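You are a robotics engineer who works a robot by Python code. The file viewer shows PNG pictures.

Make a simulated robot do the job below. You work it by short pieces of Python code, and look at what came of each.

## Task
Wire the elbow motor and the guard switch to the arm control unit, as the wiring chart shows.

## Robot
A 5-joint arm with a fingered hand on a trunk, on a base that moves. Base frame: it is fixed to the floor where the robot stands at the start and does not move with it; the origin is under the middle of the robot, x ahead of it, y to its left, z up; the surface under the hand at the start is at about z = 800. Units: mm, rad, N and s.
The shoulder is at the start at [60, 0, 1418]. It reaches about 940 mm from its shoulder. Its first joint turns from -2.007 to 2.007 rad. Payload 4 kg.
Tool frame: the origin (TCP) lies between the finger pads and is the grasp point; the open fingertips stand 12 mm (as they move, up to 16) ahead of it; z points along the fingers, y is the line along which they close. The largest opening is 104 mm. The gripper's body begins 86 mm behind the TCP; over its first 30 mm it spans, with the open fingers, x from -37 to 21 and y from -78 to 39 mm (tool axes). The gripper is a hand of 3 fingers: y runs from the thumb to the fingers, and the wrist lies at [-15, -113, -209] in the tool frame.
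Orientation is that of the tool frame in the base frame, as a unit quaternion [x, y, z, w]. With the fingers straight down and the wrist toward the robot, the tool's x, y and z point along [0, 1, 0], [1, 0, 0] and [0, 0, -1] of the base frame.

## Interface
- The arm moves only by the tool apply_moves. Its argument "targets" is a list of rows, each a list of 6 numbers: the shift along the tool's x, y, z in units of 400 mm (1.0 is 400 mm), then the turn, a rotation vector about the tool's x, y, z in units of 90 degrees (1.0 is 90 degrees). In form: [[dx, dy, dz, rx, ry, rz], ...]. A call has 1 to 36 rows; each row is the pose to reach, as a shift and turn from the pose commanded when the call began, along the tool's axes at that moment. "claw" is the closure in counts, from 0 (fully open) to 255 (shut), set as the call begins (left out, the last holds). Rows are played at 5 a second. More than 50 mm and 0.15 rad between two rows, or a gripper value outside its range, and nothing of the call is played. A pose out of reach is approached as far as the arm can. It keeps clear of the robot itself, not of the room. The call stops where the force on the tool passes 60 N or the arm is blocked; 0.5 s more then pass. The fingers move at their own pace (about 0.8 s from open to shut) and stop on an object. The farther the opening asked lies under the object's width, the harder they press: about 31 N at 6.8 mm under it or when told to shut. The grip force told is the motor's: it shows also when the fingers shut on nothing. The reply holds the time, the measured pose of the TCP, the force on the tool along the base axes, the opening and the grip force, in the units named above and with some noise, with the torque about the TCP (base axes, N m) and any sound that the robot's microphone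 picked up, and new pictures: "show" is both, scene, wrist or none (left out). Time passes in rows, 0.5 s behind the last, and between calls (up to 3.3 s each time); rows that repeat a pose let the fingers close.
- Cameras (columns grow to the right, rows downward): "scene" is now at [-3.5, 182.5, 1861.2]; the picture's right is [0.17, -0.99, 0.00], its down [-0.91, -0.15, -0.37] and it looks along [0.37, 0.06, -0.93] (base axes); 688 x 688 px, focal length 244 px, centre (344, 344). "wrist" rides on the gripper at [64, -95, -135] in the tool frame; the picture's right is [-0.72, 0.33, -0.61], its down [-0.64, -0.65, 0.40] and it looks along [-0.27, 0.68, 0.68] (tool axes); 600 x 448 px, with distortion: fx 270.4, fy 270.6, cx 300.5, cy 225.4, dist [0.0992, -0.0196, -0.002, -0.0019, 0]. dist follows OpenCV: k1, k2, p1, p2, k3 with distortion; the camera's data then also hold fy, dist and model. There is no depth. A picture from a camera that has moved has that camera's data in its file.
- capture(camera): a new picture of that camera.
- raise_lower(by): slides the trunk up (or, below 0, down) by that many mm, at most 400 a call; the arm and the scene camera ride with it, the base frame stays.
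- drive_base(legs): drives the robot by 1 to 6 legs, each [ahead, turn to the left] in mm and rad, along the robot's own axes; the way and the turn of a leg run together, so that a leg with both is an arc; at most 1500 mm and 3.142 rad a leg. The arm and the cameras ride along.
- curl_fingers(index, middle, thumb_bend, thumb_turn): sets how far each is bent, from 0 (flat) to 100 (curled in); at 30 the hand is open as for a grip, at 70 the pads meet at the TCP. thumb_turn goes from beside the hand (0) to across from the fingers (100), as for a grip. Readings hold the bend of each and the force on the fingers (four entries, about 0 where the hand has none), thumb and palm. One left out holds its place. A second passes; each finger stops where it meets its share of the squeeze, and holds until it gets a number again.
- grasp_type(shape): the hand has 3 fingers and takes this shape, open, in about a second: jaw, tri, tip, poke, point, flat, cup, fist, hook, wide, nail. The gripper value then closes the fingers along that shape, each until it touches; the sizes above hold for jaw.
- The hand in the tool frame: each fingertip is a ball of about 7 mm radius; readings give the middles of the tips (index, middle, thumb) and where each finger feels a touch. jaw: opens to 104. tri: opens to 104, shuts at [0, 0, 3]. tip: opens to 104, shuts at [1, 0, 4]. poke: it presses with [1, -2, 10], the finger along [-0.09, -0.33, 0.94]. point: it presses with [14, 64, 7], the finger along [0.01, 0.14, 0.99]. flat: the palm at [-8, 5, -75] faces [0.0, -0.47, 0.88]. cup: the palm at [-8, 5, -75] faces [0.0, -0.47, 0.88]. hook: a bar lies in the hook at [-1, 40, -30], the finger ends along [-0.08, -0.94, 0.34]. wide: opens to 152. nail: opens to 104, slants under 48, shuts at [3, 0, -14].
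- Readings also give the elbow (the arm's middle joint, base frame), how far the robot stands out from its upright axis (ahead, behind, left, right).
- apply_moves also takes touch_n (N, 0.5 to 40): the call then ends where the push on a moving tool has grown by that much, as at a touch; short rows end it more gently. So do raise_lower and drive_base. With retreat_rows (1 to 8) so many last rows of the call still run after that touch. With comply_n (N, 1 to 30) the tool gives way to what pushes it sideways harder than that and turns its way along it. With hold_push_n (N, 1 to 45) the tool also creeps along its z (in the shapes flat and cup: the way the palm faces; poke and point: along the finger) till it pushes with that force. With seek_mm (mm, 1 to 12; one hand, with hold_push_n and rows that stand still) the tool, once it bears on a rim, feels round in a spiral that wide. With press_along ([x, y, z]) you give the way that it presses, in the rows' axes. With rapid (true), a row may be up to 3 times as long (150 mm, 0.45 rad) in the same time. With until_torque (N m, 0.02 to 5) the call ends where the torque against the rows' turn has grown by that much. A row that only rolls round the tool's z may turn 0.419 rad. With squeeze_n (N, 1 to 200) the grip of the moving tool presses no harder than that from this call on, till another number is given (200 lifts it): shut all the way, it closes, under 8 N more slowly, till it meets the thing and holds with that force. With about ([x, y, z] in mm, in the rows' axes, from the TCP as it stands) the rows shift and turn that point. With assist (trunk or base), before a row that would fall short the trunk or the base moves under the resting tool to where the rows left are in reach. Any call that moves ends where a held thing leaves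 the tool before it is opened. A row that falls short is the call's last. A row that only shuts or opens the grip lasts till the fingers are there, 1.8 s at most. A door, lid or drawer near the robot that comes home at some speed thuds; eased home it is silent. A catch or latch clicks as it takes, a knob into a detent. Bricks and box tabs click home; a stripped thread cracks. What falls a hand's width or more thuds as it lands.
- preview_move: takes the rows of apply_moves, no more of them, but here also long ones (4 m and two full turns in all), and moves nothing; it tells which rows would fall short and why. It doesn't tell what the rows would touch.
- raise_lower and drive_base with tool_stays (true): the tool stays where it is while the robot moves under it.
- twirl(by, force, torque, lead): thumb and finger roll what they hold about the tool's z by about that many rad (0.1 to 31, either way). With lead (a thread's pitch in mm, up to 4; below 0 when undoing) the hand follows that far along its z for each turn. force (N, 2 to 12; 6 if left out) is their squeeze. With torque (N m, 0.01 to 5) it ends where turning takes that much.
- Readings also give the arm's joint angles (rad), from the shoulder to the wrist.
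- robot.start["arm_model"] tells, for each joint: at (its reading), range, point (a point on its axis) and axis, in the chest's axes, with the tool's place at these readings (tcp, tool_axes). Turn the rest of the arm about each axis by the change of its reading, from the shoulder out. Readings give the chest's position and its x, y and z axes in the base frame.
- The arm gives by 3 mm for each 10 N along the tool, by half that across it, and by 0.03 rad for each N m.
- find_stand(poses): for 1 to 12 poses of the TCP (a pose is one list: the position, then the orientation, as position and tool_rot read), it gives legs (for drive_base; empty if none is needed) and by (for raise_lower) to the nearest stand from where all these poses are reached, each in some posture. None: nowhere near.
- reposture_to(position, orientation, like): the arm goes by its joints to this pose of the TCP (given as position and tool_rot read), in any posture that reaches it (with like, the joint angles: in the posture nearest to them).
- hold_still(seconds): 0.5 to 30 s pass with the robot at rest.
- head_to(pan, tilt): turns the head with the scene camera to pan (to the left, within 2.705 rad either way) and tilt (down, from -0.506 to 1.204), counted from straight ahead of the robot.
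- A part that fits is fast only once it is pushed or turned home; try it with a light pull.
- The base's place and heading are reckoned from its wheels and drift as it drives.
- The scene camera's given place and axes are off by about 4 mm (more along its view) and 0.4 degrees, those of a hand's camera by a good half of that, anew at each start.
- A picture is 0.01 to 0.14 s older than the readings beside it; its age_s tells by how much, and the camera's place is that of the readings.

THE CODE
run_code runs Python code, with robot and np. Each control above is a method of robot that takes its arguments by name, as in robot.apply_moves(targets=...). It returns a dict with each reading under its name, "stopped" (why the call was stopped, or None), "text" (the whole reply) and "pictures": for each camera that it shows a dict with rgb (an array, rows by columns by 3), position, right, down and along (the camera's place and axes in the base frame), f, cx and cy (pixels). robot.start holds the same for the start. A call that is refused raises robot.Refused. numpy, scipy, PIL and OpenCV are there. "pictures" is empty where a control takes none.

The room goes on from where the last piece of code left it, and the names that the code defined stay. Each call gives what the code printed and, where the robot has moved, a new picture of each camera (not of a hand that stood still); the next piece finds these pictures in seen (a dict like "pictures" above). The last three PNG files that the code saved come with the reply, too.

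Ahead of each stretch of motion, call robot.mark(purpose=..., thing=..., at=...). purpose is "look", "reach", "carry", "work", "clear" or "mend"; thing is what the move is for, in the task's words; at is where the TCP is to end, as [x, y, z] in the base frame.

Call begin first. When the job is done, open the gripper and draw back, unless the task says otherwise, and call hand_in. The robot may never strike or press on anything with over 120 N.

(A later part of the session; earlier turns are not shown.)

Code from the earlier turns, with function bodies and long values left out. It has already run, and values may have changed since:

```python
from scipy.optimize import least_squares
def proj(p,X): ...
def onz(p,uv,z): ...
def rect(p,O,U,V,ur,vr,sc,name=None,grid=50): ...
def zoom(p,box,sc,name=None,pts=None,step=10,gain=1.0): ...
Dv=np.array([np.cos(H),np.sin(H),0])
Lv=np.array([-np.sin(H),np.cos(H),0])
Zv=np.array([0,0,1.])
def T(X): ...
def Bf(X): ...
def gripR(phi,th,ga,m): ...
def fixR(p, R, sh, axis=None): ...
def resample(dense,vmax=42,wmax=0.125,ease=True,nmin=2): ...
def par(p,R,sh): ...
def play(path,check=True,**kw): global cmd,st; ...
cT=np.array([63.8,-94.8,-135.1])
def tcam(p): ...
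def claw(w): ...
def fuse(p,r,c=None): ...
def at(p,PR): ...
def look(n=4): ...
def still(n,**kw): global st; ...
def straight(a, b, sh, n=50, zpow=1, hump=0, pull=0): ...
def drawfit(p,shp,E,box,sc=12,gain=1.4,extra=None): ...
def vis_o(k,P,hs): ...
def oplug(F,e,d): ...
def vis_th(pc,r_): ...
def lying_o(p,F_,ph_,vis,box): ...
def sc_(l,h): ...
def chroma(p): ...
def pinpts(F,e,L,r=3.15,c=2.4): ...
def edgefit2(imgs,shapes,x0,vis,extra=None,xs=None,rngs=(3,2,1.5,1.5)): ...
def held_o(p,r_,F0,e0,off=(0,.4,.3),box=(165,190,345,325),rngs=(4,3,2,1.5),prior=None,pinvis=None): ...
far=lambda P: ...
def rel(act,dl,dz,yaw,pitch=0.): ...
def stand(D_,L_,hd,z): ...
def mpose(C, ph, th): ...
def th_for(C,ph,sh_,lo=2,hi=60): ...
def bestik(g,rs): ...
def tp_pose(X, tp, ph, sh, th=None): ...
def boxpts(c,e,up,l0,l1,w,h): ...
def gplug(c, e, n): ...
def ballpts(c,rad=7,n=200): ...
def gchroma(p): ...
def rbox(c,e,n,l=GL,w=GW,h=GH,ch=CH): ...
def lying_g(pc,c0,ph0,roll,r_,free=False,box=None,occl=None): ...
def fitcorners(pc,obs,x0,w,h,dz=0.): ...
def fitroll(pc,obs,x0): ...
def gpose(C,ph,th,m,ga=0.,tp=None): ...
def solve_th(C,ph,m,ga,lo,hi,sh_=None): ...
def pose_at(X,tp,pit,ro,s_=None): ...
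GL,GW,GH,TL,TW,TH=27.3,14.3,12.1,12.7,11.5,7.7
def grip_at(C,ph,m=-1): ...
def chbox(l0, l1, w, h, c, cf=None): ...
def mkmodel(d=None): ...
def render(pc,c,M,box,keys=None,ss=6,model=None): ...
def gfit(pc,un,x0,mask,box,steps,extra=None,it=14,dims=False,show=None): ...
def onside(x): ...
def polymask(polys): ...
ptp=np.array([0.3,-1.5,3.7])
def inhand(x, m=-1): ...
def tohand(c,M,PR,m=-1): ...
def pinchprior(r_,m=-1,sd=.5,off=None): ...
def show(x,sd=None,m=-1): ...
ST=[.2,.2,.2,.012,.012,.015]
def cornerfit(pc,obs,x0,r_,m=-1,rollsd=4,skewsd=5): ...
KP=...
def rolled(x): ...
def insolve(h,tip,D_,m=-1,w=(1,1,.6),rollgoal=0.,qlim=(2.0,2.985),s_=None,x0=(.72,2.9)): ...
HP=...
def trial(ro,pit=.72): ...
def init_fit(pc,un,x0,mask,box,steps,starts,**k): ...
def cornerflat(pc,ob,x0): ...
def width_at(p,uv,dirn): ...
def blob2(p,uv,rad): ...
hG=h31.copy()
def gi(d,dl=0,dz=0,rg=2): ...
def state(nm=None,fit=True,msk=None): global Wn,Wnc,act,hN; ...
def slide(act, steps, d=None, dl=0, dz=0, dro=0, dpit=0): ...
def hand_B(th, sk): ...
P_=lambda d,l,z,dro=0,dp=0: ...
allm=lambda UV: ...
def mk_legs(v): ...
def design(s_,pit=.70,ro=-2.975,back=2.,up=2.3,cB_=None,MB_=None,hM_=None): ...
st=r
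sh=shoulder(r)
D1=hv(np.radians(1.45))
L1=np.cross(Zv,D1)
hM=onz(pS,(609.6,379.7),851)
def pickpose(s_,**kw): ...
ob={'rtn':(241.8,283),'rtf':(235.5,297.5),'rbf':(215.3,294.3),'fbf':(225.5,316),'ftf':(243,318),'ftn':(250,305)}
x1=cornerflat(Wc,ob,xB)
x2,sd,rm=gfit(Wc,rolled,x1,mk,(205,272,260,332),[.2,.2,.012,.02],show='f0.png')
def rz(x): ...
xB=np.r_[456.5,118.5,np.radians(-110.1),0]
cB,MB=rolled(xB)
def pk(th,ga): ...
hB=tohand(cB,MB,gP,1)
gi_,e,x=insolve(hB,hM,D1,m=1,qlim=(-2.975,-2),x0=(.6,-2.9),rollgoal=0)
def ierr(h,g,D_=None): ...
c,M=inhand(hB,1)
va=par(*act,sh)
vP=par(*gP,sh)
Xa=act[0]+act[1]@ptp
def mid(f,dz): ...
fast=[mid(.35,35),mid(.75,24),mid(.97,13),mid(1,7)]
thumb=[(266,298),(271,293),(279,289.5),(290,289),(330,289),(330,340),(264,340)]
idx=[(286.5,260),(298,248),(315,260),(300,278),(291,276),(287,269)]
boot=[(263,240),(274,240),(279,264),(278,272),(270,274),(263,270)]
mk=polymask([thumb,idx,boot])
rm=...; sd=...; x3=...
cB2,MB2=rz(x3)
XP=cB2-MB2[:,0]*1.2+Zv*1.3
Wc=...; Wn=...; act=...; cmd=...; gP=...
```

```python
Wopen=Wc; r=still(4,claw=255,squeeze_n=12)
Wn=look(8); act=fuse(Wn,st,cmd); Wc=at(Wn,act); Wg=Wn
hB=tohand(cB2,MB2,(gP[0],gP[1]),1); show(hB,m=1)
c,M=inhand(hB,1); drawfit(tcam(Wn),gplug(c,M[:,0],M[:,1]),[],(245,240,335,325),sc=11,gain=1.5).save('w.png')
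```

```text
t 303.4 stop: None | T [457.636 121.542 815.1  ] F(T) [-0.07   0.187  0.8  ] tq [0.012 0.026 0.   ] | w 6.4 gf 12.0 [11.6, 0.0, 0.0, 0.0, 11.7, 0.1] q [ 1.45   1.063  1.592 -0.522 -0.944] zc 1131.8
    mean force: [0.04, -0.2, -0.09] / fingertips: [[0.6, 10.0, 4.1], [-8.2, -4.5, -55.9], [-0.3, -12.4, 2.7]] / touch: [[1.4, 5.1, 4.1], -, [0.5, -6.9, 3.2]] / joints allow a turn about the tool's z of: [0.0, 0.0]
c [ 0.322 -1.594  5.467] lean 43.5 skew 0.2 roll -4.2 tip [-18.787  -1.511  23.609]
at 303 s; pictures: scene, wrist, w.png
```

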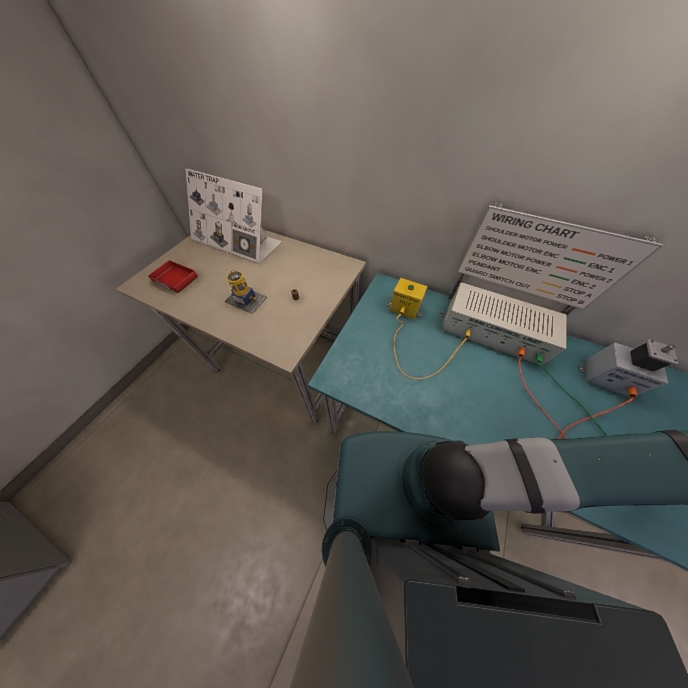

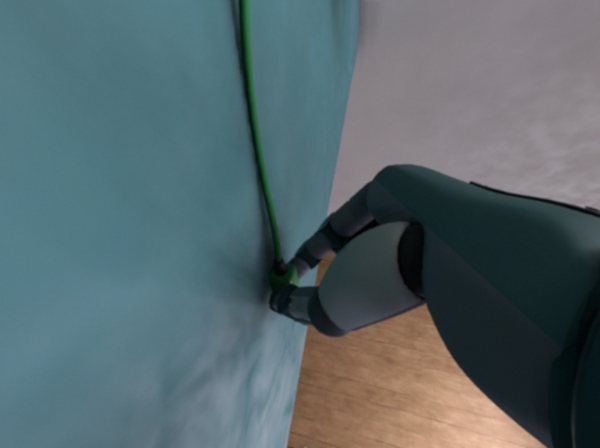

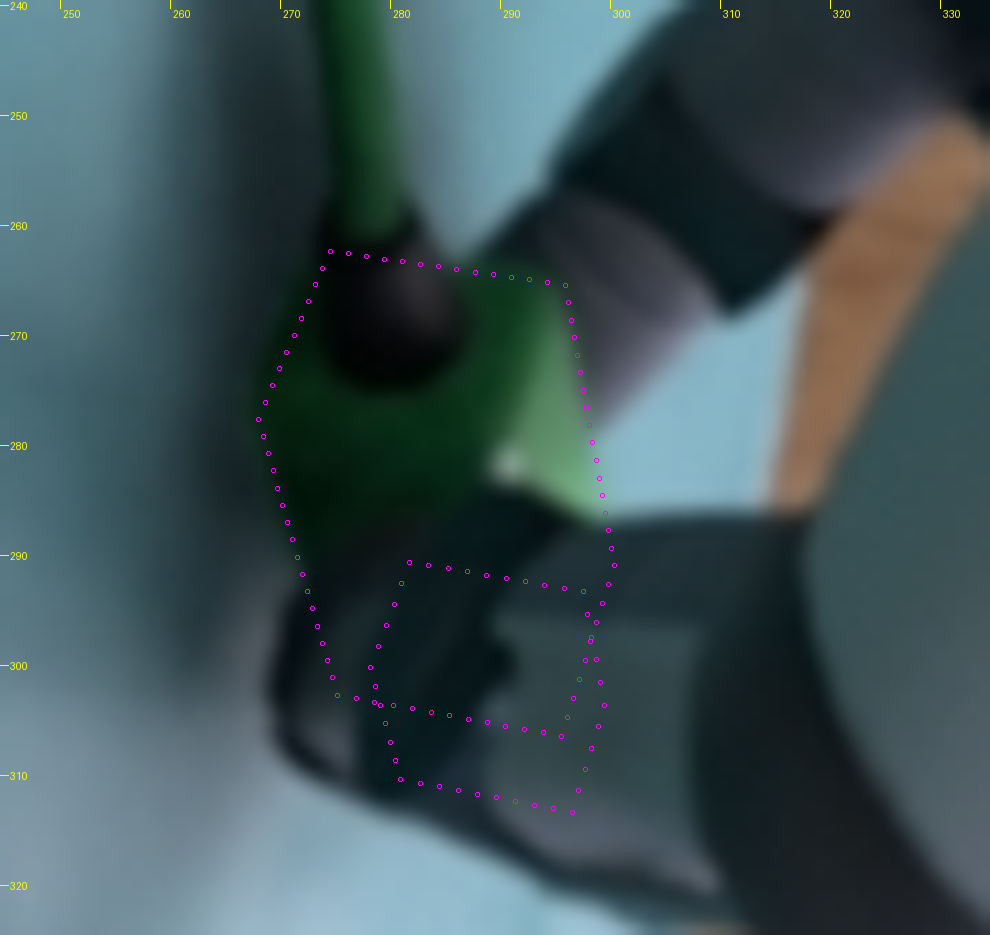

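```python
c,M=inhand(hB,1); tipB=c+M[:,0]*(GL/2+TL); cmd=act
gL=pose_at(hM-D1*100+Zv*14-L1*6,tipB,.71,-2.96); va=par(*act,sh); vb=par(*gL,sh); Xa=act[0]+act[1]@ptp; Xb=gL[0]+gL[1]@ptp
dense=[]
for t in np.linspace(0,1,120):
    s=np.clip((t-.06)/.94,0,1); u=np.clip((t-.08)/.8,0,1); u=.5*u+.5*(3*u*u-2*u**3)
    X=Xa+Dv*((Xb-Xa)@Dv)*(1-(1-s)**1.5)+Lv*((Xb-Xa)@Lv)*s**1.6
    X[2]=Xa[2]+(Xb[2]-Xa[2])*t+50*np.sin(np.pi*t**.7)
    dense.append(pose_at(X,ptp,va[3]+(vb[3]-va[3])*u,va[4]+(vb[4]-va[4])*u))
path=resample(dense,vmax=22,wmax=.135)
for g in path:
    e=g[1]@M[:,0]; print(T(g[0]+g[1]@ptp).round(),'head %.0f pitch %.0f'%(np.degrees(np.arctan2(e@Lv,e@Dv)),np.degrees(np.arcsin(e[2]))),'low',round(min((g[0]+g[1]@h_)[2] for h_ in HP[:7])),'cam',T(g[0]+g[1]@cT).round())
play(path,check='only'); print(proj(at(Wn,gL),hM))
```

```text
[457. 120. 822.] head -110 pitch -0 low 818 cam [414. 286. 872.]
[462. 120. 842.] head -109 pitch 0 low 838 cam [418. 286. 892.]
[476. 124. 856.] head -105 pitch 4 low 851 cam [423. 287. 904.]
[488. 128. 865.] head -99 pitch 7 low 860 cam [425. 289. 911.]
[498. 132. 872.] head -93 pitch 10 low 866 cam [425. 289. 915.]
[507. 137. 876.] head -87 pitch 13 low 869 cam [424. 290. 919.]
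[515. 142. 879.] head -81 pitch 16 low 872 cam [423. 289. 922.]
[523. 148. 881.] head -75 pitch 18 low 873 cam [422. 289. 925.]
[530. 153. 883.] head -68 pitch 19 low 870 cam [421. 288. 929.]
[537. 159. 884.] head -61 pitch 20 low 865 cam [421. 287. 932.]
[543. 166. 884.] head -54 pitch 20 low 860 cam [421. 285. 935.]
[550. 172. 884.] head -47 pitch 19 low 855 cam [421. 284. 939.]
[556. 180. 884.] head -40 pitch 18 low 850 cam [423. 283. 943.]
[562. 187. 883.] head -33 pitch 16 low 845 cam [425. 283. 947.]
[568. 196. 881.] head -27 pitch 14 low 840 cam [429. 283. 952.]
[574. 206. 879.] head -21 pitch 11 low 836 cam [433. 284. 956.]
[581. 217. 877.] head -15 pitch 8 low 832 cam [439. 287. 960.]
[587. 232. 873.] head -9 pitch 4 low 828 cam [445. 293. 963.]
[594. 251. 868.] head -5 pitch 3 low 823 cam [451. 306. 962.]
[596. 265. 865.] head -4 pitch 3 low 819 cam [453. 317. 959.]
[597. 271. 864.] head -4 pitch 3 low 818 cam [454. 323. 957.]
every row is in reach
fingertips at the last pose, as now bent (base frame): [[654.0, 47.0, 852.0], [641.0, 104.0, 871.0], [653.0, 46.0, 874.0]]
[[321.348 346.919]]
at 303 s; pictures: scene, wrist
```

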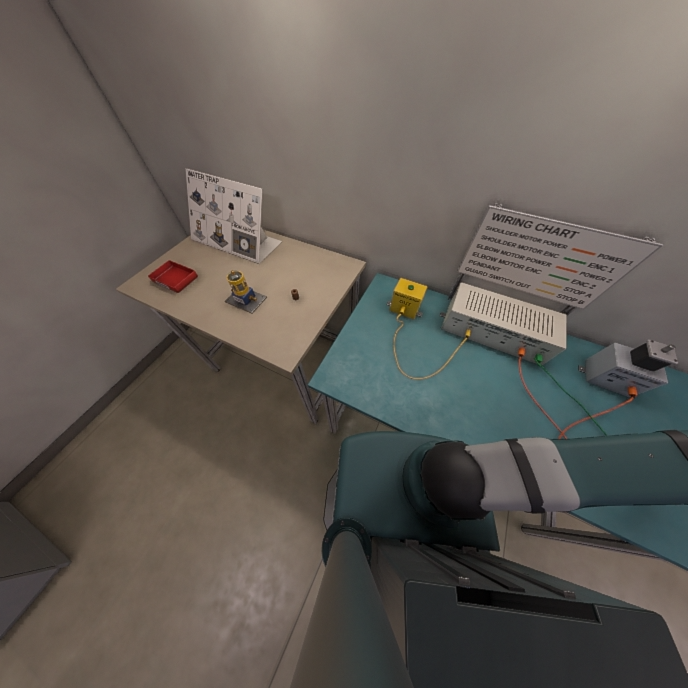

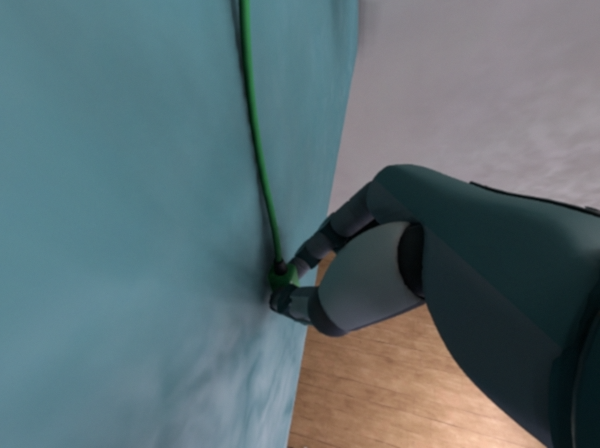

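```python
robot.mark(purpose='carry',thing='second green plug to elbow motor ENC',at=[float(x) for x in pose_at(hM,tipB,.70,-2.975)[0]])
r=play(path,check=False,squeeze_n=16)
Wn=look(8); act=fuse(Wn,st,cmd); Wc=at(Wn,act); WL1=Wc
c,M=inhand(hB,1); drawfit(tcam(Wn),gplug(c,M[:,0],M[:,1]),[proj(Wc,hM)[0]],(245,240,375,400),sc=7,gain=1.4).save('w.png')
```

```text
t 308.0 stop: None | T [595.211 273.743 862.5  ] F(T) [-0.305 -0.327  0.8  ] tq [ 0.033 -0.031 -0.02 ] | w 6.0 gf 15.7 [15.2, 0.0, 0.0, 0.0, 15.2, 0.1] q [ 1.148  0.909  1.868 -0.494 -2.965] zc 1131.8
    fingertips: [[0.6, 10.0, 4.1], [-7.4, -2.3, -59.2], [-0.3, -12.4, 2.7]] / touch: [[0.8, 6.6, 3.8], -, [0.9, -6.4, 2.9]] / joints allow a turn about the tool's z of: [0.0, 0.0]
    err to aim (T) [ 0.206 -0.396 -0.127] rot [-0.002  0.004  0.003]
at 308 s; pictures: scene, wrist, w.png
```

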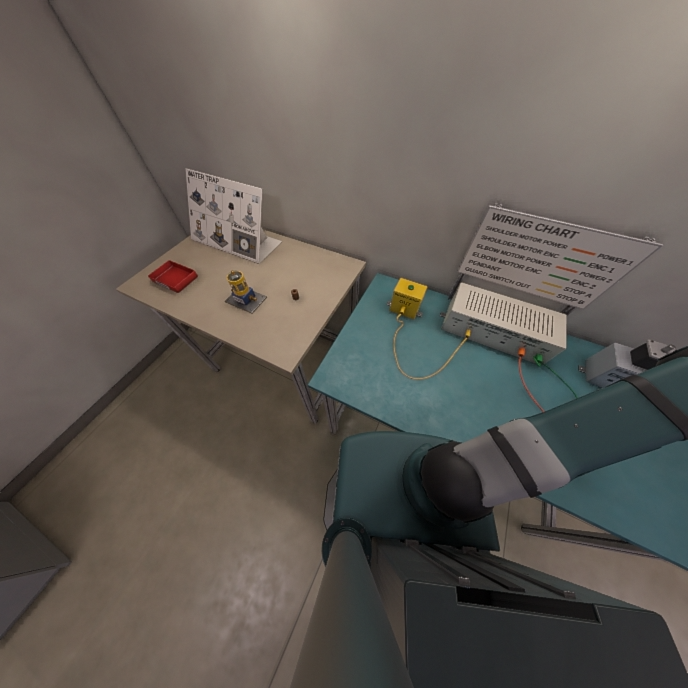

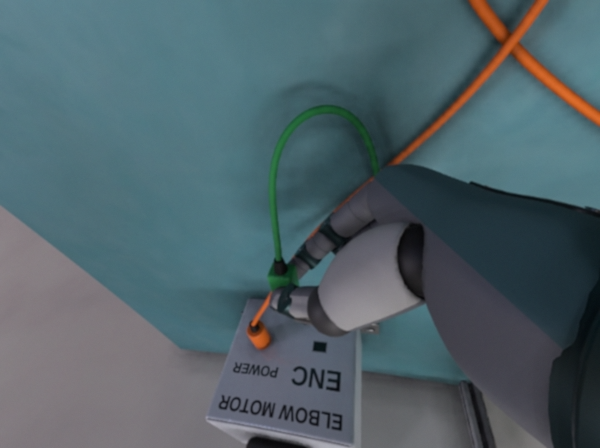

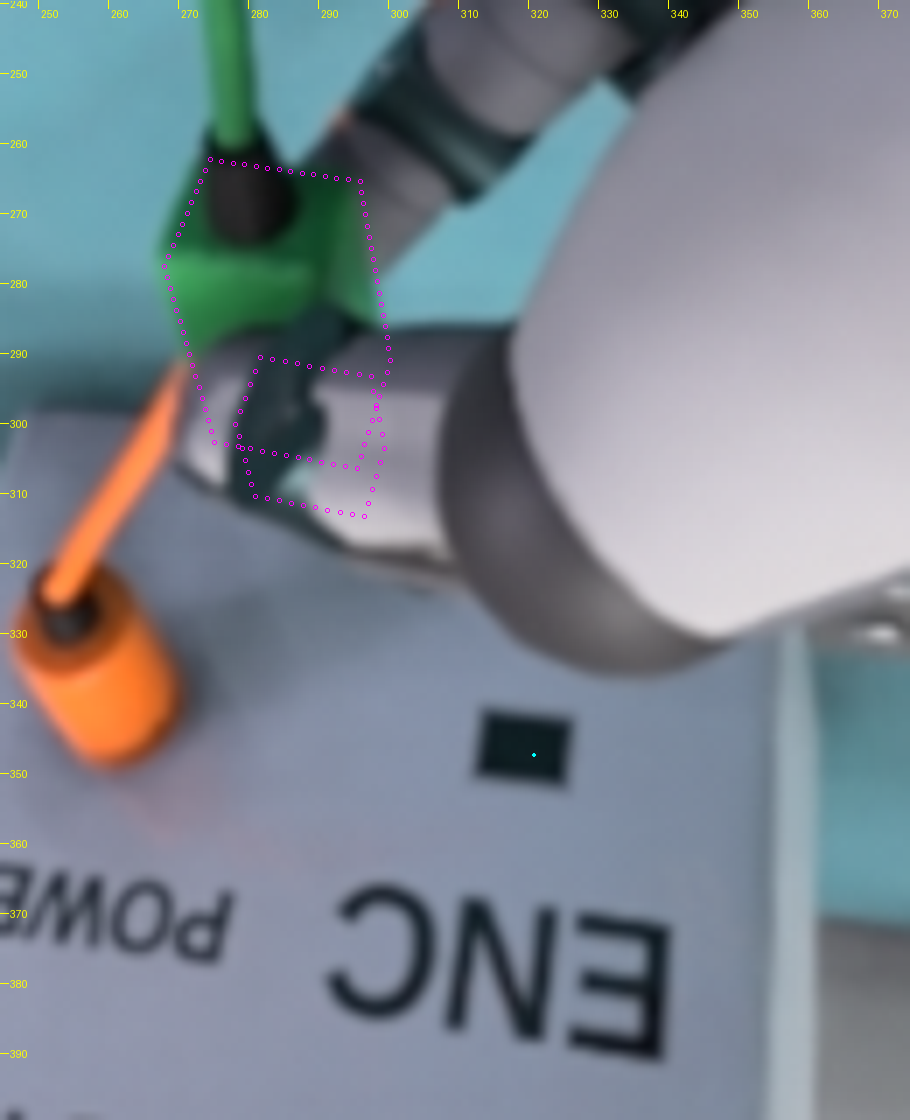

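```python
def holec(p,uv,rad=11):
    im=np.asarray(p['rgb'],float).mean(2); u0,v0=int(round(uv[0])),int(round(uv[1])); a=im[v0-rad:v0+rad+1,u0-rad:u0+rad+1]
    bg=np.median(np.r_[a[0],a[-1],a[:,0],a[:,-1]]); lo=np.median(a[rad-2:rad+3,rad-2:rad+3]); w=np.clip((bg-a)/(bg-lo),0,1); w[w<.12]=0
    yy,xx=np.mgrid[v0-rad:v0+rad+1,u0-rad:u0+rad+1]; return np.array([(w*xx).sum(),(w*yy).sum()])/w.sum(),w.sum()
uvH,ar=holec(Wc,(319.4,346.3),9); print(uvH,ar,'on z=851:',T(onz(Wc,uvH,851)))
zoom(Wn,(195,285,375,448),6,'a.png',gain=1.3)
thumb2=[(268,292),(272,288),(278,285),(286,283.5),(289,281.5),(294,283),(299,285),(330,284),(330,340),(262,340),(262,296)]
boot2=[(271.5,240),(282,240),(283,259),(288,266),(287,273),(281,276.3),(275,275),(272.5,268),(272,258)]
mB=polymask([thumb2,boot2]); BXB=(258,252,308,298); unB=lambda x:inhand(x,1)
# the pinch point stays where it was on the plug
c0,M0_=inhand(hB,1); mid0=np.array([0.15,-1.2,3.4]); loc=M0_.T@(mid0-c0); print('pinch on plug',loc)
def priorB(r_,sd=(.6,.3,.6)):
    mid=np.array(r_['fingertips'])[[0,2]].mean(0)
    def ex(x):
        c,M=inhand(x,1); return list((M.T@(mid-c)-[loc[0],0,loc[2]])/sd)
    return ex
for nm,W_ in (('open',Wopen),):
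    th_o=[(262,300),(272,295),(280,293),(288,293),(296,295.5),(330,293),(330,340),(262,340)]
    x,sd,rm=gfit(tcam(W_),unB,hB,polymask([th_o,[(u+.5,v-1) for u,v in boot2]]),(258,252,308,305),ST,extra=lambda x:list((x[3:]-hB[3:])/.006)+[(x[:3]-c0)@M0_[:,0]/.4],show='f0.png'); show(x,sd,1); hO=x
c0,M0_=inhand(hO,1); loc=M0_.T@(mid0-c0); print('pinch on plug',loc)
hN,sd,rm=gfit(tcam(Wn),unB,hO,mB,BXB,ST,extra=priorB(st),show='f1.png'); show(hN,sd,1); print(rm)
```

```text
[319.429 346.387] 124.1081538833777 on z=851: [722.226 275.382 851.   ]
pinch on plug [-1.297  0.279  1.642]
c [ 0.537 -1.286  5.701] lean 43.3 skew 0.5 roll -4.1 tip [-18.648  -1.065  23.763] ('sd', array([0.176, 0.288, 0.358]), array([0.258, 0.309, 0.304]))
pinch on plug [-1.295 -0.043  1.943]
c [ 1.8   -0.952  5.065] lean 42.2 skew 1.2 roll -2.0 tip [-17.722  -0.404  22.755] ('sd', array([0.205, 0.23 , 0.315]), array([0.767, 0.897, 0.762]))
4.895652654261157
at 308 s; pictures: a.png, f0.png, f1.png
```

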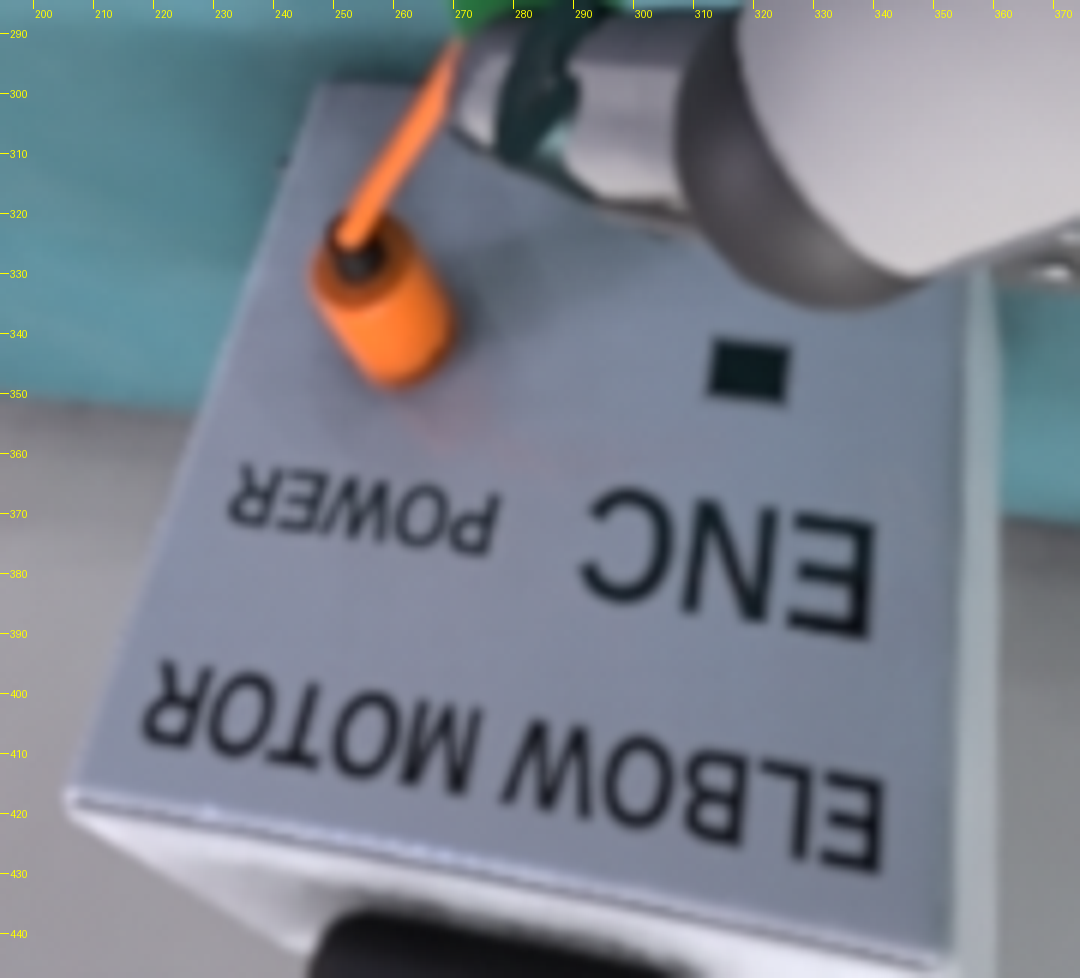

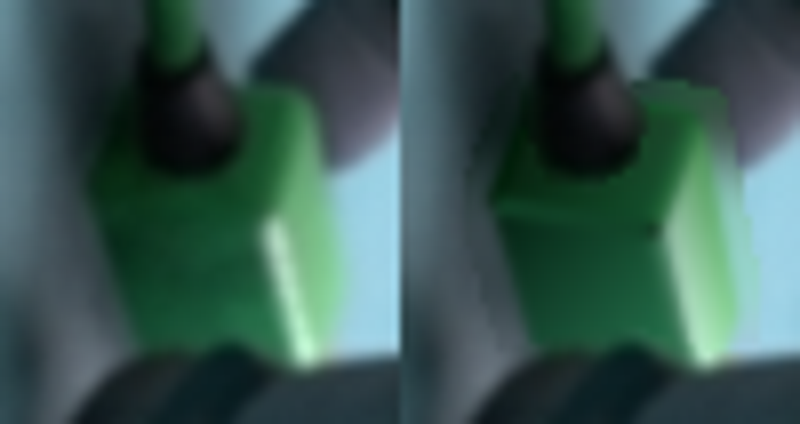

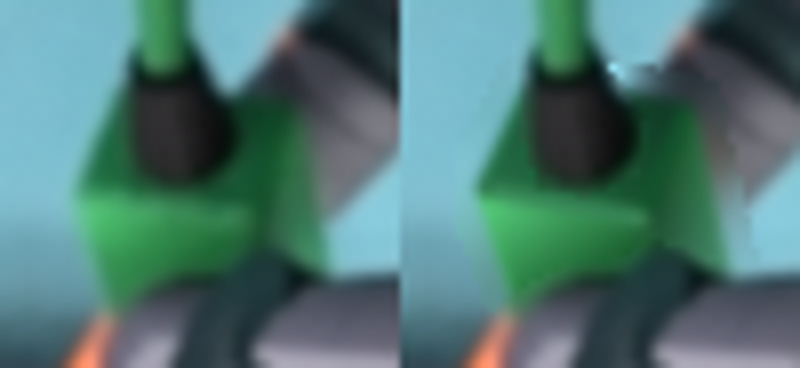

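```python
print('bottom corner',T(onz(Wc,(247.3,298.3),801.3)))
for z in (920,921.3): 
    a_,b_=T(onz(Wc,(205.5,418),z)),T(onz(Wc,(352,445.3),z)); print(z,a_,b_,'heading',np.degrees(np.arctan2(-(b_-a_)[0],(b_-a_)[1])))
hM=onz(Wc,uvH,851); hG2=hN.copy(); c,M=inhand(hG2,1); tipB=c+M[:,0]*(GL/2+TL)
for pit in (.68,.70,.72,.74): 
    g=pose_at(hM,tipB,pit,-2.975); print(pit,ierr(hG2,g).round(1),'low',[round((g[0]+g[1]@h_)[2]) for h_ in HP[1:7]])
for d,dz in ((70,3),(60,3),(50,3),(40,3),(50,1),(30,2)):
    g=pose_at(hM-D1*d+Zv*dz,tipB,.71,-2.975); print(d,dz,proj(at(Wn,g),hM)[0].round(1))
```

```text
bottom corner [731.304 178.437 801.3  ]
920 [719.695 186.49  920.   ] [709.396 309.753 920.   ] heading 4.776365035089187
921.3 [710.113 191.361 921.3  ] [700.182 310.214 921.3  ] heading 4.7763650350890625
0.68 [2.6 2.7 4.7] low [803, 810, 814, 812, 818, 812]
0.7 [2.6 1.9 5.5] low [805, 812, 816, 814, 820, 815]
0.72 [2.6 1.  6.3] low [806, 814, 818, 815, 823, 817]
0.74 [2.6 0.2 7. ] low [807, 816, 820, 817, 825, 819]
70 3 [305.  342.9]
60 3 [302.7 337.8]
50 3 [300.5 332.4]
40 3 [298.5 326.8]
50 1 [300.1 334.8]
30 2 [296.3 322. ]
at 308 s; pictures: none, as the robot has not moved
```

```python
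for k,v in list(globals().items()):
    if isinstance(v,dict) and 'rgb' in v and np.asarray(v['rgb']).shape[0]==448:
        d=hM-v['position']; 
        if np.linalg.norm(d)<520 and d@np.array(v['along'])>.45*np.linalg.norm(d):
            print(k,'cam',T(v['position']).round(),'px',proj(v,hM)[0].round())
    elif isinstance(v,np.ndarray) and v.shape==(3,) and 700<T(v)[0]<740 and 835<v[2]<865 and 150<T(v)[1]<600: print('   ',k,T(v).round(1))
rect(Wc,Bf([728,275,0]),-L1,Zv,(-45,110),(790,930),6,'a.png',grid=10)
```

```text
p cam [ 742.  526. 1012.] px [ 489. -152.]
    C [710.  489.7 850. ]
Y1 cam [487. 104. 968.] px [275. -38.]
Y1c cam [486. 106. 968.] px [276. -35.]
Y2 cam [521. 111. 931.] px [ 226. -179.]
Y2c cam [522. 112. 931.] px [ 225. -179.]
Y3 cam [519. 110. 926.] px [ 233. -189.]
Y3c cam [520. 112. 926.] px [ 235. -186.]
Y4 cam [518. 111. 926.] px [ 235. -187.]
Y5 cam [517. 111. 948.] px [ 239. -138.]
Y5c cam [518. 111. 949.] px [ 239. -138.]
Y6 cam [522. 113. 935.] px [ 170. -206.]
Y6c cam [524. 114. 935.] px [ 170. -205.]
Y7 cam [519. 115. 929.] px [ 161. -202.]
Y7c cam [520. 115. 929.] px [ 161. -203.]
Y8 cam [527. 112. 937.] px [ 142. -227.]
Y9 cam [527. 113. 954.] px [ 134. -178.]
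Y9c cam [528. 113. 955.] px [ 132. -178.]
pp cam [449.  66. 911.] px [ 209. -374.]
P8 cam [ 747.  525. 1012.] px [ 492. -146.]
Y10 cam [ 496.   82. 1026.] px [435.  10.]
Y10c cam [ 497.   83. 1025.] px [435.  11.]
Yn cam [ 496.   82. 1026.] px [435.  10.]
Y11 cam [447.  65. 942.] px [ 176. -297.]
Y11c cam [449.  66. 943.] px [ 176. -295.]
Y12 cam [447.  65. 912.] px [ 209. -372.]
Y12c cam [449.  66. 911.] px [ 209. -374.]
Y14 cam [446.  66. 911.] px [ 212. -368.]
Y14c cam [448.  67. 911.] px [ 212. -369.]
Y15 cam [448.  65. 933.] px [ 185. -324.]
Y16 cam [483.  65. 989.] px [520.  27.]
Y17 cam [526. 526. 990.] px [388. 485.]
Z1 cam [493. 592. 947.] px [408. 279.]
Z1c cam [494. 594. 948.] px [408. 281.]
Z2 cam [493. 591. 906.] px [445. 276.]
Z2c cam [494. 592. 906.] px [446. 277.]
Z3 cam [491. 594. 904.] px [448. 278.]
Z3c cam [493. 595. 904.] px [448. 279.]
    Xp2 [727.8 539.6 849.7]
Y17c cam [526. 527. 990.] px [388. 487.]
O1 cam [ 379.  574. 1030.] px [469. 201.]
O1c cam [ 381.  573. 1031.] px [468. 203.]
O2 cam [381. 579. 957.] px [529. 145.]
O2c cam [381. 579. 955.] px [530. 147.]
O3 cam [332. 577. 966.] px [510. 141.]
O3c cam [333. 577. 968.] px [509. 142.]
O4 cam [319. 581. 942.] px [533. 127.]
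O4c cam [321. 581. 943.] px [533. 129.]
O5 cam [319. 581. 942.] px [533. 127.]
    hM [722.2 275.4 851. ]
O6 cam [ 695.  205. 1009.] px [142. 345.]
O6c cam [ 695.  203. 1009.] px [143. 348.]
O5c cam [321. 581. 943.] px [534. 128.]
pc cam [ 444.   44. 1017.] px [245. 612.]
O7 cam [ 713.  208. 1013.] px [181. 349.]
O7c cam [ 713.  206. 1013.] px [180. 354.]
O8 cam [ 726.  208. 1009.] px [204. 361.]
O9 cam [ 737.  208. 1010.] px [224. 365.]
O10 cam [ 749.  206. 1010.] px [244. 374.]
O11 cam [ 745.  208. 1011.] px [239. 369.]
P1 cam [378. 580. 981.] px [511. 175.]
P1c cam [379. 580. 981.] px [511. 176.]
P2 cam [379. 581. 944.] px [542. 156.]
P2c cam [380. 581. 945.] px [542. 157.]
P3 cam [380. 580. 943.] px [541. 156.]
    hP [727.6 542.2 849.8]
P4 cam [ 689.  527. 1011.] px [ 420. -213.]
P4c cam [ 690.  525. 1011.] px [ 420. -210.]
    hP2 [725.2 542.2 850.1]
P5 cam [ 707.  527. 1012.] px [ 444. -189.]
P5c cam [ 708.  525. 1012.] px [ 445. -184.]
P6 cam [ 723.  526. 1012.] px [ 468. -168.]
P7 cam [ 735.  525. 1010.] px [ 482. -158.]
P9 cam [ 742.  526. 1012.] px [ 489. -152.]
    X0 [706.8 486.  855.2]
    hE [719.3 487.3 851. ]
W19 cam [343. -56. 961.] px [536. 721.]
W19c cam [342. -56. 961.] px [538. 726.]
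W22 cam [321. -23. 958.] px [713. 436.]
W22c cam [321. -22. 959.] px [713. 437.]
W23 cam [323. -26. 955.] px [711. 445.]
W23c cam [323. -25. 956.] px [711. 448.]
W24 cam [321. -27. 956.] px [710. 460.]
W24c cam [320. -26. 957.] px [712. 463.]
W_ cam [416. 287. 861.] px [ 416. -330.]
W25 cam [320.  -2. 956.] px [713. 473.]
W25c cam [318.  -1. 957.] px [714. 475.]
W26 cam [317.  -4. 955.] px [712. 496.]
W26c cam [317.  -4. 955.] px [713. 498.]
W27 cam [322.   5. 963.] px [743. 308.]
W27c cam [322.   7. 964.] px [744. 309.]
W28 cam [323.   3. 961.] px [743. 312.]
W28c cam [323.   5. 963.] px [744. 315.]
Wn cam [453. 323. 957.] px [319. 345.]
Wc cam [452. 323. 956.] px [319. 346.]
W1 cam [421. 310. 896.] px [ 327. -202.]
Wopen cam [416. 287. 861.] px [ 416. -330.]
Wg cam [414. 287. 860.] px [ 416. -330.]
WL1 cam [452. 323. 956.] px [319. 346.]
at 308 s; pictures: a.png
```

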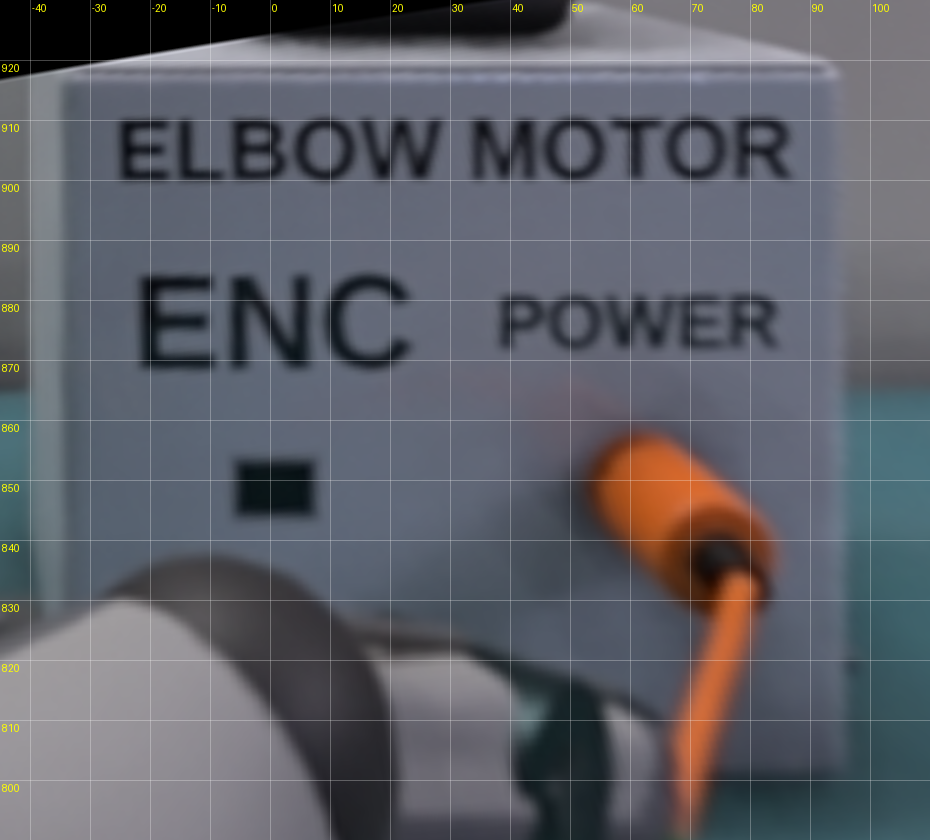

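```python
def onface(p,uv,Dq):
    o=np.array(p['position']); d=onz(p,uv,850)-o; P0=Bf([Dq,275,850]); return o+d*((P0-o)@D1)/(d@D1)
hM=onface(Wc,uvH,726.2); print(T(hM))
gb=lambda d,dl=0,dz=0,pit=.705:pose_at(hM+D1*d+L1*dl+Zv*dz,tipB,pit,-2.985)
cmd=act; g2=gb(-45,0,2)
path=resample(straight(act,g2,sh,n=30),vmax=18,wmax=.05,ease=False)+[g2]
r=play(path,check=False)
Wn=look(8); act=fuse(Wn,st,cmd); Wc=at(Wn,act); WL2=Wc
hN,sd,rm=gfit(tcam(Wn),unB,hG2,mB,BXB,ST,extra=priorB(st),show='f1.png'); show(hN,sd,1); print(rm)
c,M=inhand(hN,1); drawfit(tcam(Wn),gplug(c,M[:,0],M[:,1]),[proj(Wc,hM)[0]],(245,240,345,350),sc=9,gain=1.4).save('w.png')
```

```text
[726.208 274.686 849.449]
t 309.2 stop: None | T [652.38  275.799 849.1  ] F(T) [ 0.865 -0.318 -0.5  ] tq [-0.012 -0.026 -0.05 ] | w 6.0 gf 16.4 [15.3, 0.0, 0.1, 0.0, 15.1, 0.1] q [ 1.089  1.002  1.695 -0.419 -2.981] zc 1131.8
    fingertips: [[0.6, 10.0, 4.1], [-7.4, -2.3, -59.2], [-0.3, -12.4, 2.7]] / touch: [[1.0, 5.8, 4.3], -, [1.4, -6.6, 3.2]] / joints allow a turn about the tool's z of: [0.0, 0.0]
    err to aim (T) [-0.283 -1.662 -1.318] rot [ 0.004  0.001 -0.009]
c [ 2.268 -1.318  5.435] lean 43.8 skew 0.1 roll -2.6 tip [-16.758  -1.28   23.665] ('sd', array([0.245, 0.231, 0.35 ]), array([1.017, 0.996, 0.826]))
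4.952218013685686
at 309 s; pictures: scene, wrist, f1.png, w.png
```

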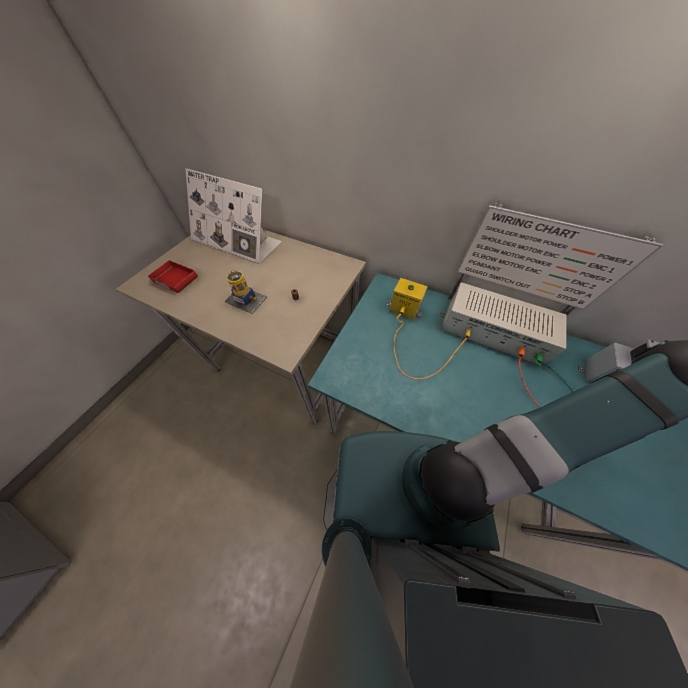

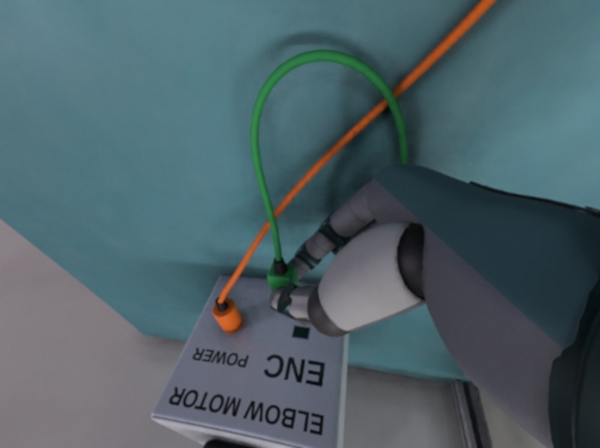

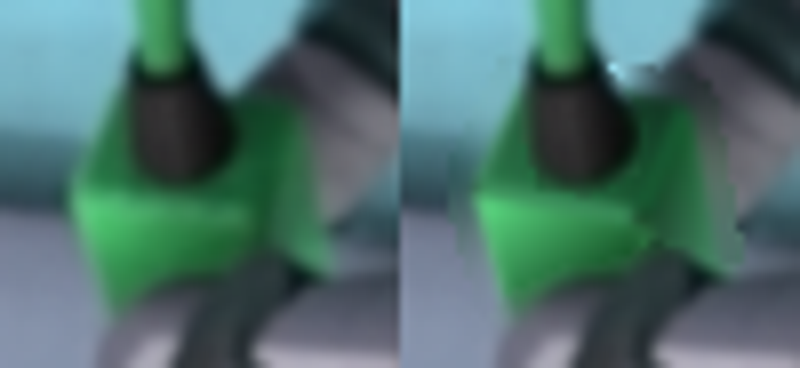

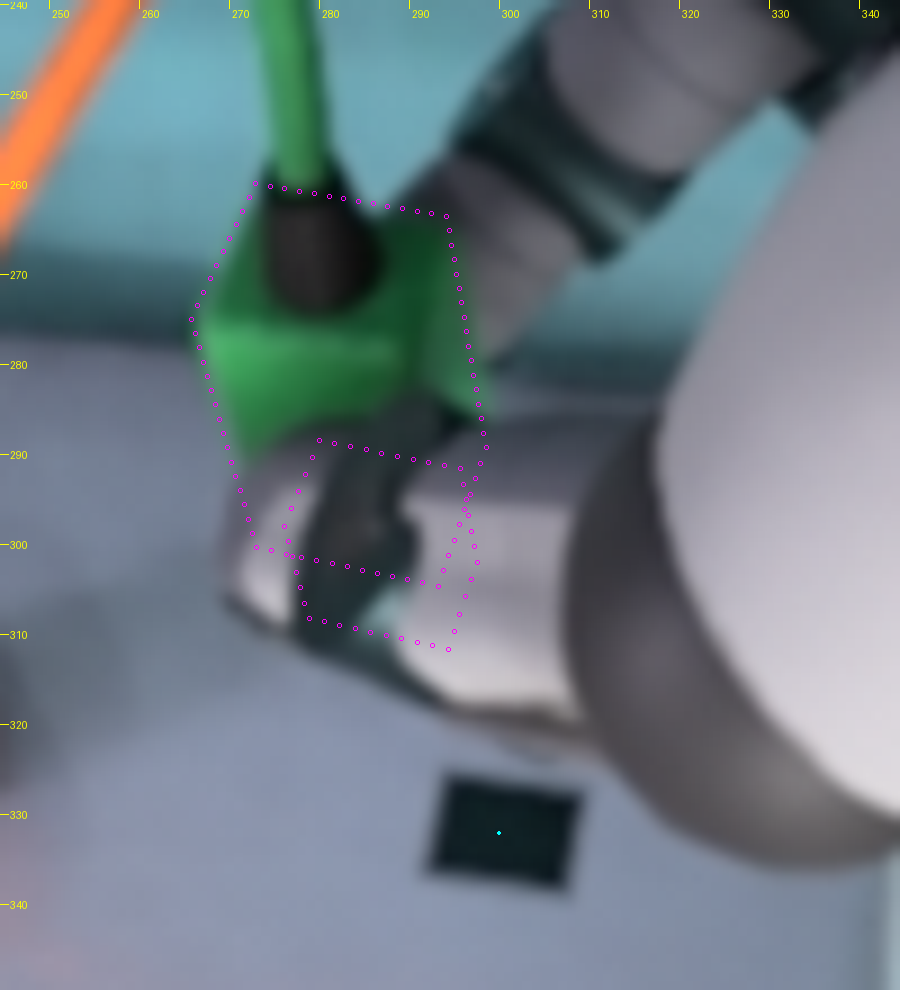

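```python
cA,MA=inhand(hG,-1); print('plug A at the pinch: y =',(cA+MA[:,0]*((np.array([0.15,-1.2,3.4])-cA)@MA[:,0])).round(2))
from scipy.ndimage import map_coordinates
def edge(p,A,B,n=6,half=3.5,kind='g'):
    im=np.asarray(p['rgb'],float); f=im[...,1]-.5*(im[...,0]+im[...,2]) if kind=='g' else im[...,1] if kind=='G' else im[...,2]
    A,B=np.array(A,float),np.array(B,float); t=(B-A)/np.linalg.norm(B-A); nn=np.array([-t[1],t[0]]); s=np.linspace(-half,half,57); out=[]
    for k in np.linspace(0,1,n):
        q=A+(B-A)*k+s[:,None]*nn; v=map_coordinates(f,[q[:,1],q[:,0]],order=3); g=np.abs(np.gradient(v)); i=np.argmax(g); w=np.clip(g-.5*g[i],0,None)*(np.abs(s-s[i])<2)
        out.append(A+(B-A)*k+nn*(w@s/w.sum()))
    return np.array(out)
# box edges as pairs of corners (along, narrow, wide); the wide axis points up at the pick
a_,b_,c_=GL/2,GH/2,GW/2
ED={'low long':((-a_,-b_,-c_),(a_,-b_,-c_)),'low rear':((-a_,-b_,-c_),(-a_,b_,-c_)),'up long':((-a_,b_,c_),(a_,b_,c_)),'rear idx':((-a_,b_,-c_),(-a_,b_,c_)),'rear thumb':((-a_,-b_,-c_),(-a_,-b_,c_))}
def edges(p,sft=(0,0),lo=288):
    S=np.array(sft); return {'low long':edge(p,S+(267.6,279),S+(270.2,lo),kind='g'),'low rear':edge(p,S+(268,272.5),S+(270.8,266),n=4,kind='g'),'up long':edge(p,S+(295.8,268),S+(298.8,283),n=8,kind='g'),'rear idx':edge(p,S+(288,263.5),S+(292.5,264),n=3,kind='g'),'rear thumb':edge(p,S+(269.5,276),S+(273,276.5),n=3,half=2.5,kind='G')}
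def efit(p,E,x0,prior):
    pc=tcam(p)
    def f(x):
        c,M=inhand(x[:6],1); o=[]; cen=proj(pc,c)[0]
        for k,P in E.items():
            A,B=proj(pc,np.array([c+M@np.array(v) for v in ED[k]])); t=(B-A)/np.linalg.norm(B-A); nn=np.array([-t[1],t[0]]); nn*=np.sign((A-cen)@nn)
            o+=list(((P-A)@nn-(x[6] if k!='rear thumb' else 0))/.3)
        return np.r_[o,prior(x[:6]),x[6]/.4]
    o=least_squares(f,np.r_[x0,0]); sd=np.sqrt(np.diag(np.linalg.inv(o.jac.T@o.jac))); show(o.x[:6],sd[:6],1); print('  bleed %.2f rms %.2f'%(o.x[6],.3*np.sqrt(np.mean(o.fun**2)))); return o.x[:6]
Eo=edges(Wopen,(1.3,-.8),lo=293); Eo.pop('rear thumb')
hB0=tohand(cB2,MB2,Wopen['tool'],1); show(hB0,m=1)
hO=efit(Wopen,Eo,hB0,lambda x:list((x[3:]-hB0[3:])/.008)+list((x[:3]-hB0[:3])/.8))
c0,M0_=inhand(hO,1); loc=M0_.T@(mid0-c0); print('pinch on plug',loc)
def pr(x,ym=-.9):
    c,M=inhand(x,1); return list((M.T@(np.array([.15,ym,3.4])-c)-[loc[0],0,loc[2]])/[.5,.4,.5])+list((x[3:]-hO[3:])/[.1,.06,.05])
for W_ in (Wg,WL1,WL2):
    E=edges(W_)
    if W_ is Wg: E.pop('rear thumb')
    hN=efit(W_,E,hO,pr)
c,M=inhand(hN,1); drawfit(tcam(Wn),gplug(c,M[:,0],M[:,1]),np.concatenate(list(E.values())),(255,250,315,320),sc=14,gain=1.4).save('w.png')
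uvH2,ar=holec(Wc,(300.6,332),8); im=np.asarray(Wc['rgb'],float)
ee=[edge(Wc,(295,325.8),(308,327.6),kind='G',half=2).mean(0),edge(Wc,(293,337),(306,338.5),kind='G').mean(0),edge(Wc,(293.6,327),(292,335),kind='G').mean(0),edge(Wc,(309.2,329),(307.6,337),kind='G').mean(0)]
print([T(onface(Wc,u,726.2)).round(1) for u in ee]); print('bottom edge',[T(onz(Wc,u,801.3)).round(1) for u in edge(Wc,(225,276.3),(262,278.5),n=3,kind='G')])
```

```text
plug A at the pinch: y = [ 0.12 -0.2   4.03]
c [ 0.878 -1.093  6.236] lean 43.5 skew 0.2 roll -4.2 tip [-18.246  -0.989  24.363] 
c [ 0.69  -0.079  5.387] lean 43.1 skew 0.3 roll -3.8 tip [-18.548   0.052  23.392] ('sd', array([0.281, 0.429, 0.615]), array([0.381, 0.428, 0.444]))
  bleed 0.10 rms 0.50
pinch on plug [-0.969 -1.235  1.741]
c [ 0.597 -1.596  5.91 ] lean 41.9 skew -2.1 roll -2.2 tip [-19.013  -2.585  23.482] ('sd', array([0.308, 0.332, 0.368]), array([1.459, 2.182, 1.56 ]))
  bleed 0.32 rms 0.48
c [-0.276 -2.131  6.138] lean 36.3 skew -9.8 roll -1.8 tip [-21.194  -6.603  21.526] ('sd', array([0.244, 0.304, 0.355]), array([1.373, 1.447, 1.571]))
  bleed -0.07 rms 0.57
c [-0.593 -2.26   6.143] lean 33.5 skew -11.5 roll -1.5 tip [-22.135  -7.528  20.374] ('sd', array([0.224, 0.292, 0.355]), array([1.364, 1.315, 1.618]))
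  bleed 0.01 rms 0.59
[array([726.2, 275.1, 844.8]), array([726.2, 275.2, 853.8]), array([726.4, 268.8, 849.4]), array([726. , 281.7, 849.2])]
bottom edge [array([730.8, 185.7, 801.3]), array([729.9, 206. , 801.3]), array([728.7, 225.9, 801.3])]
at 309 s; pictures: w.png
```

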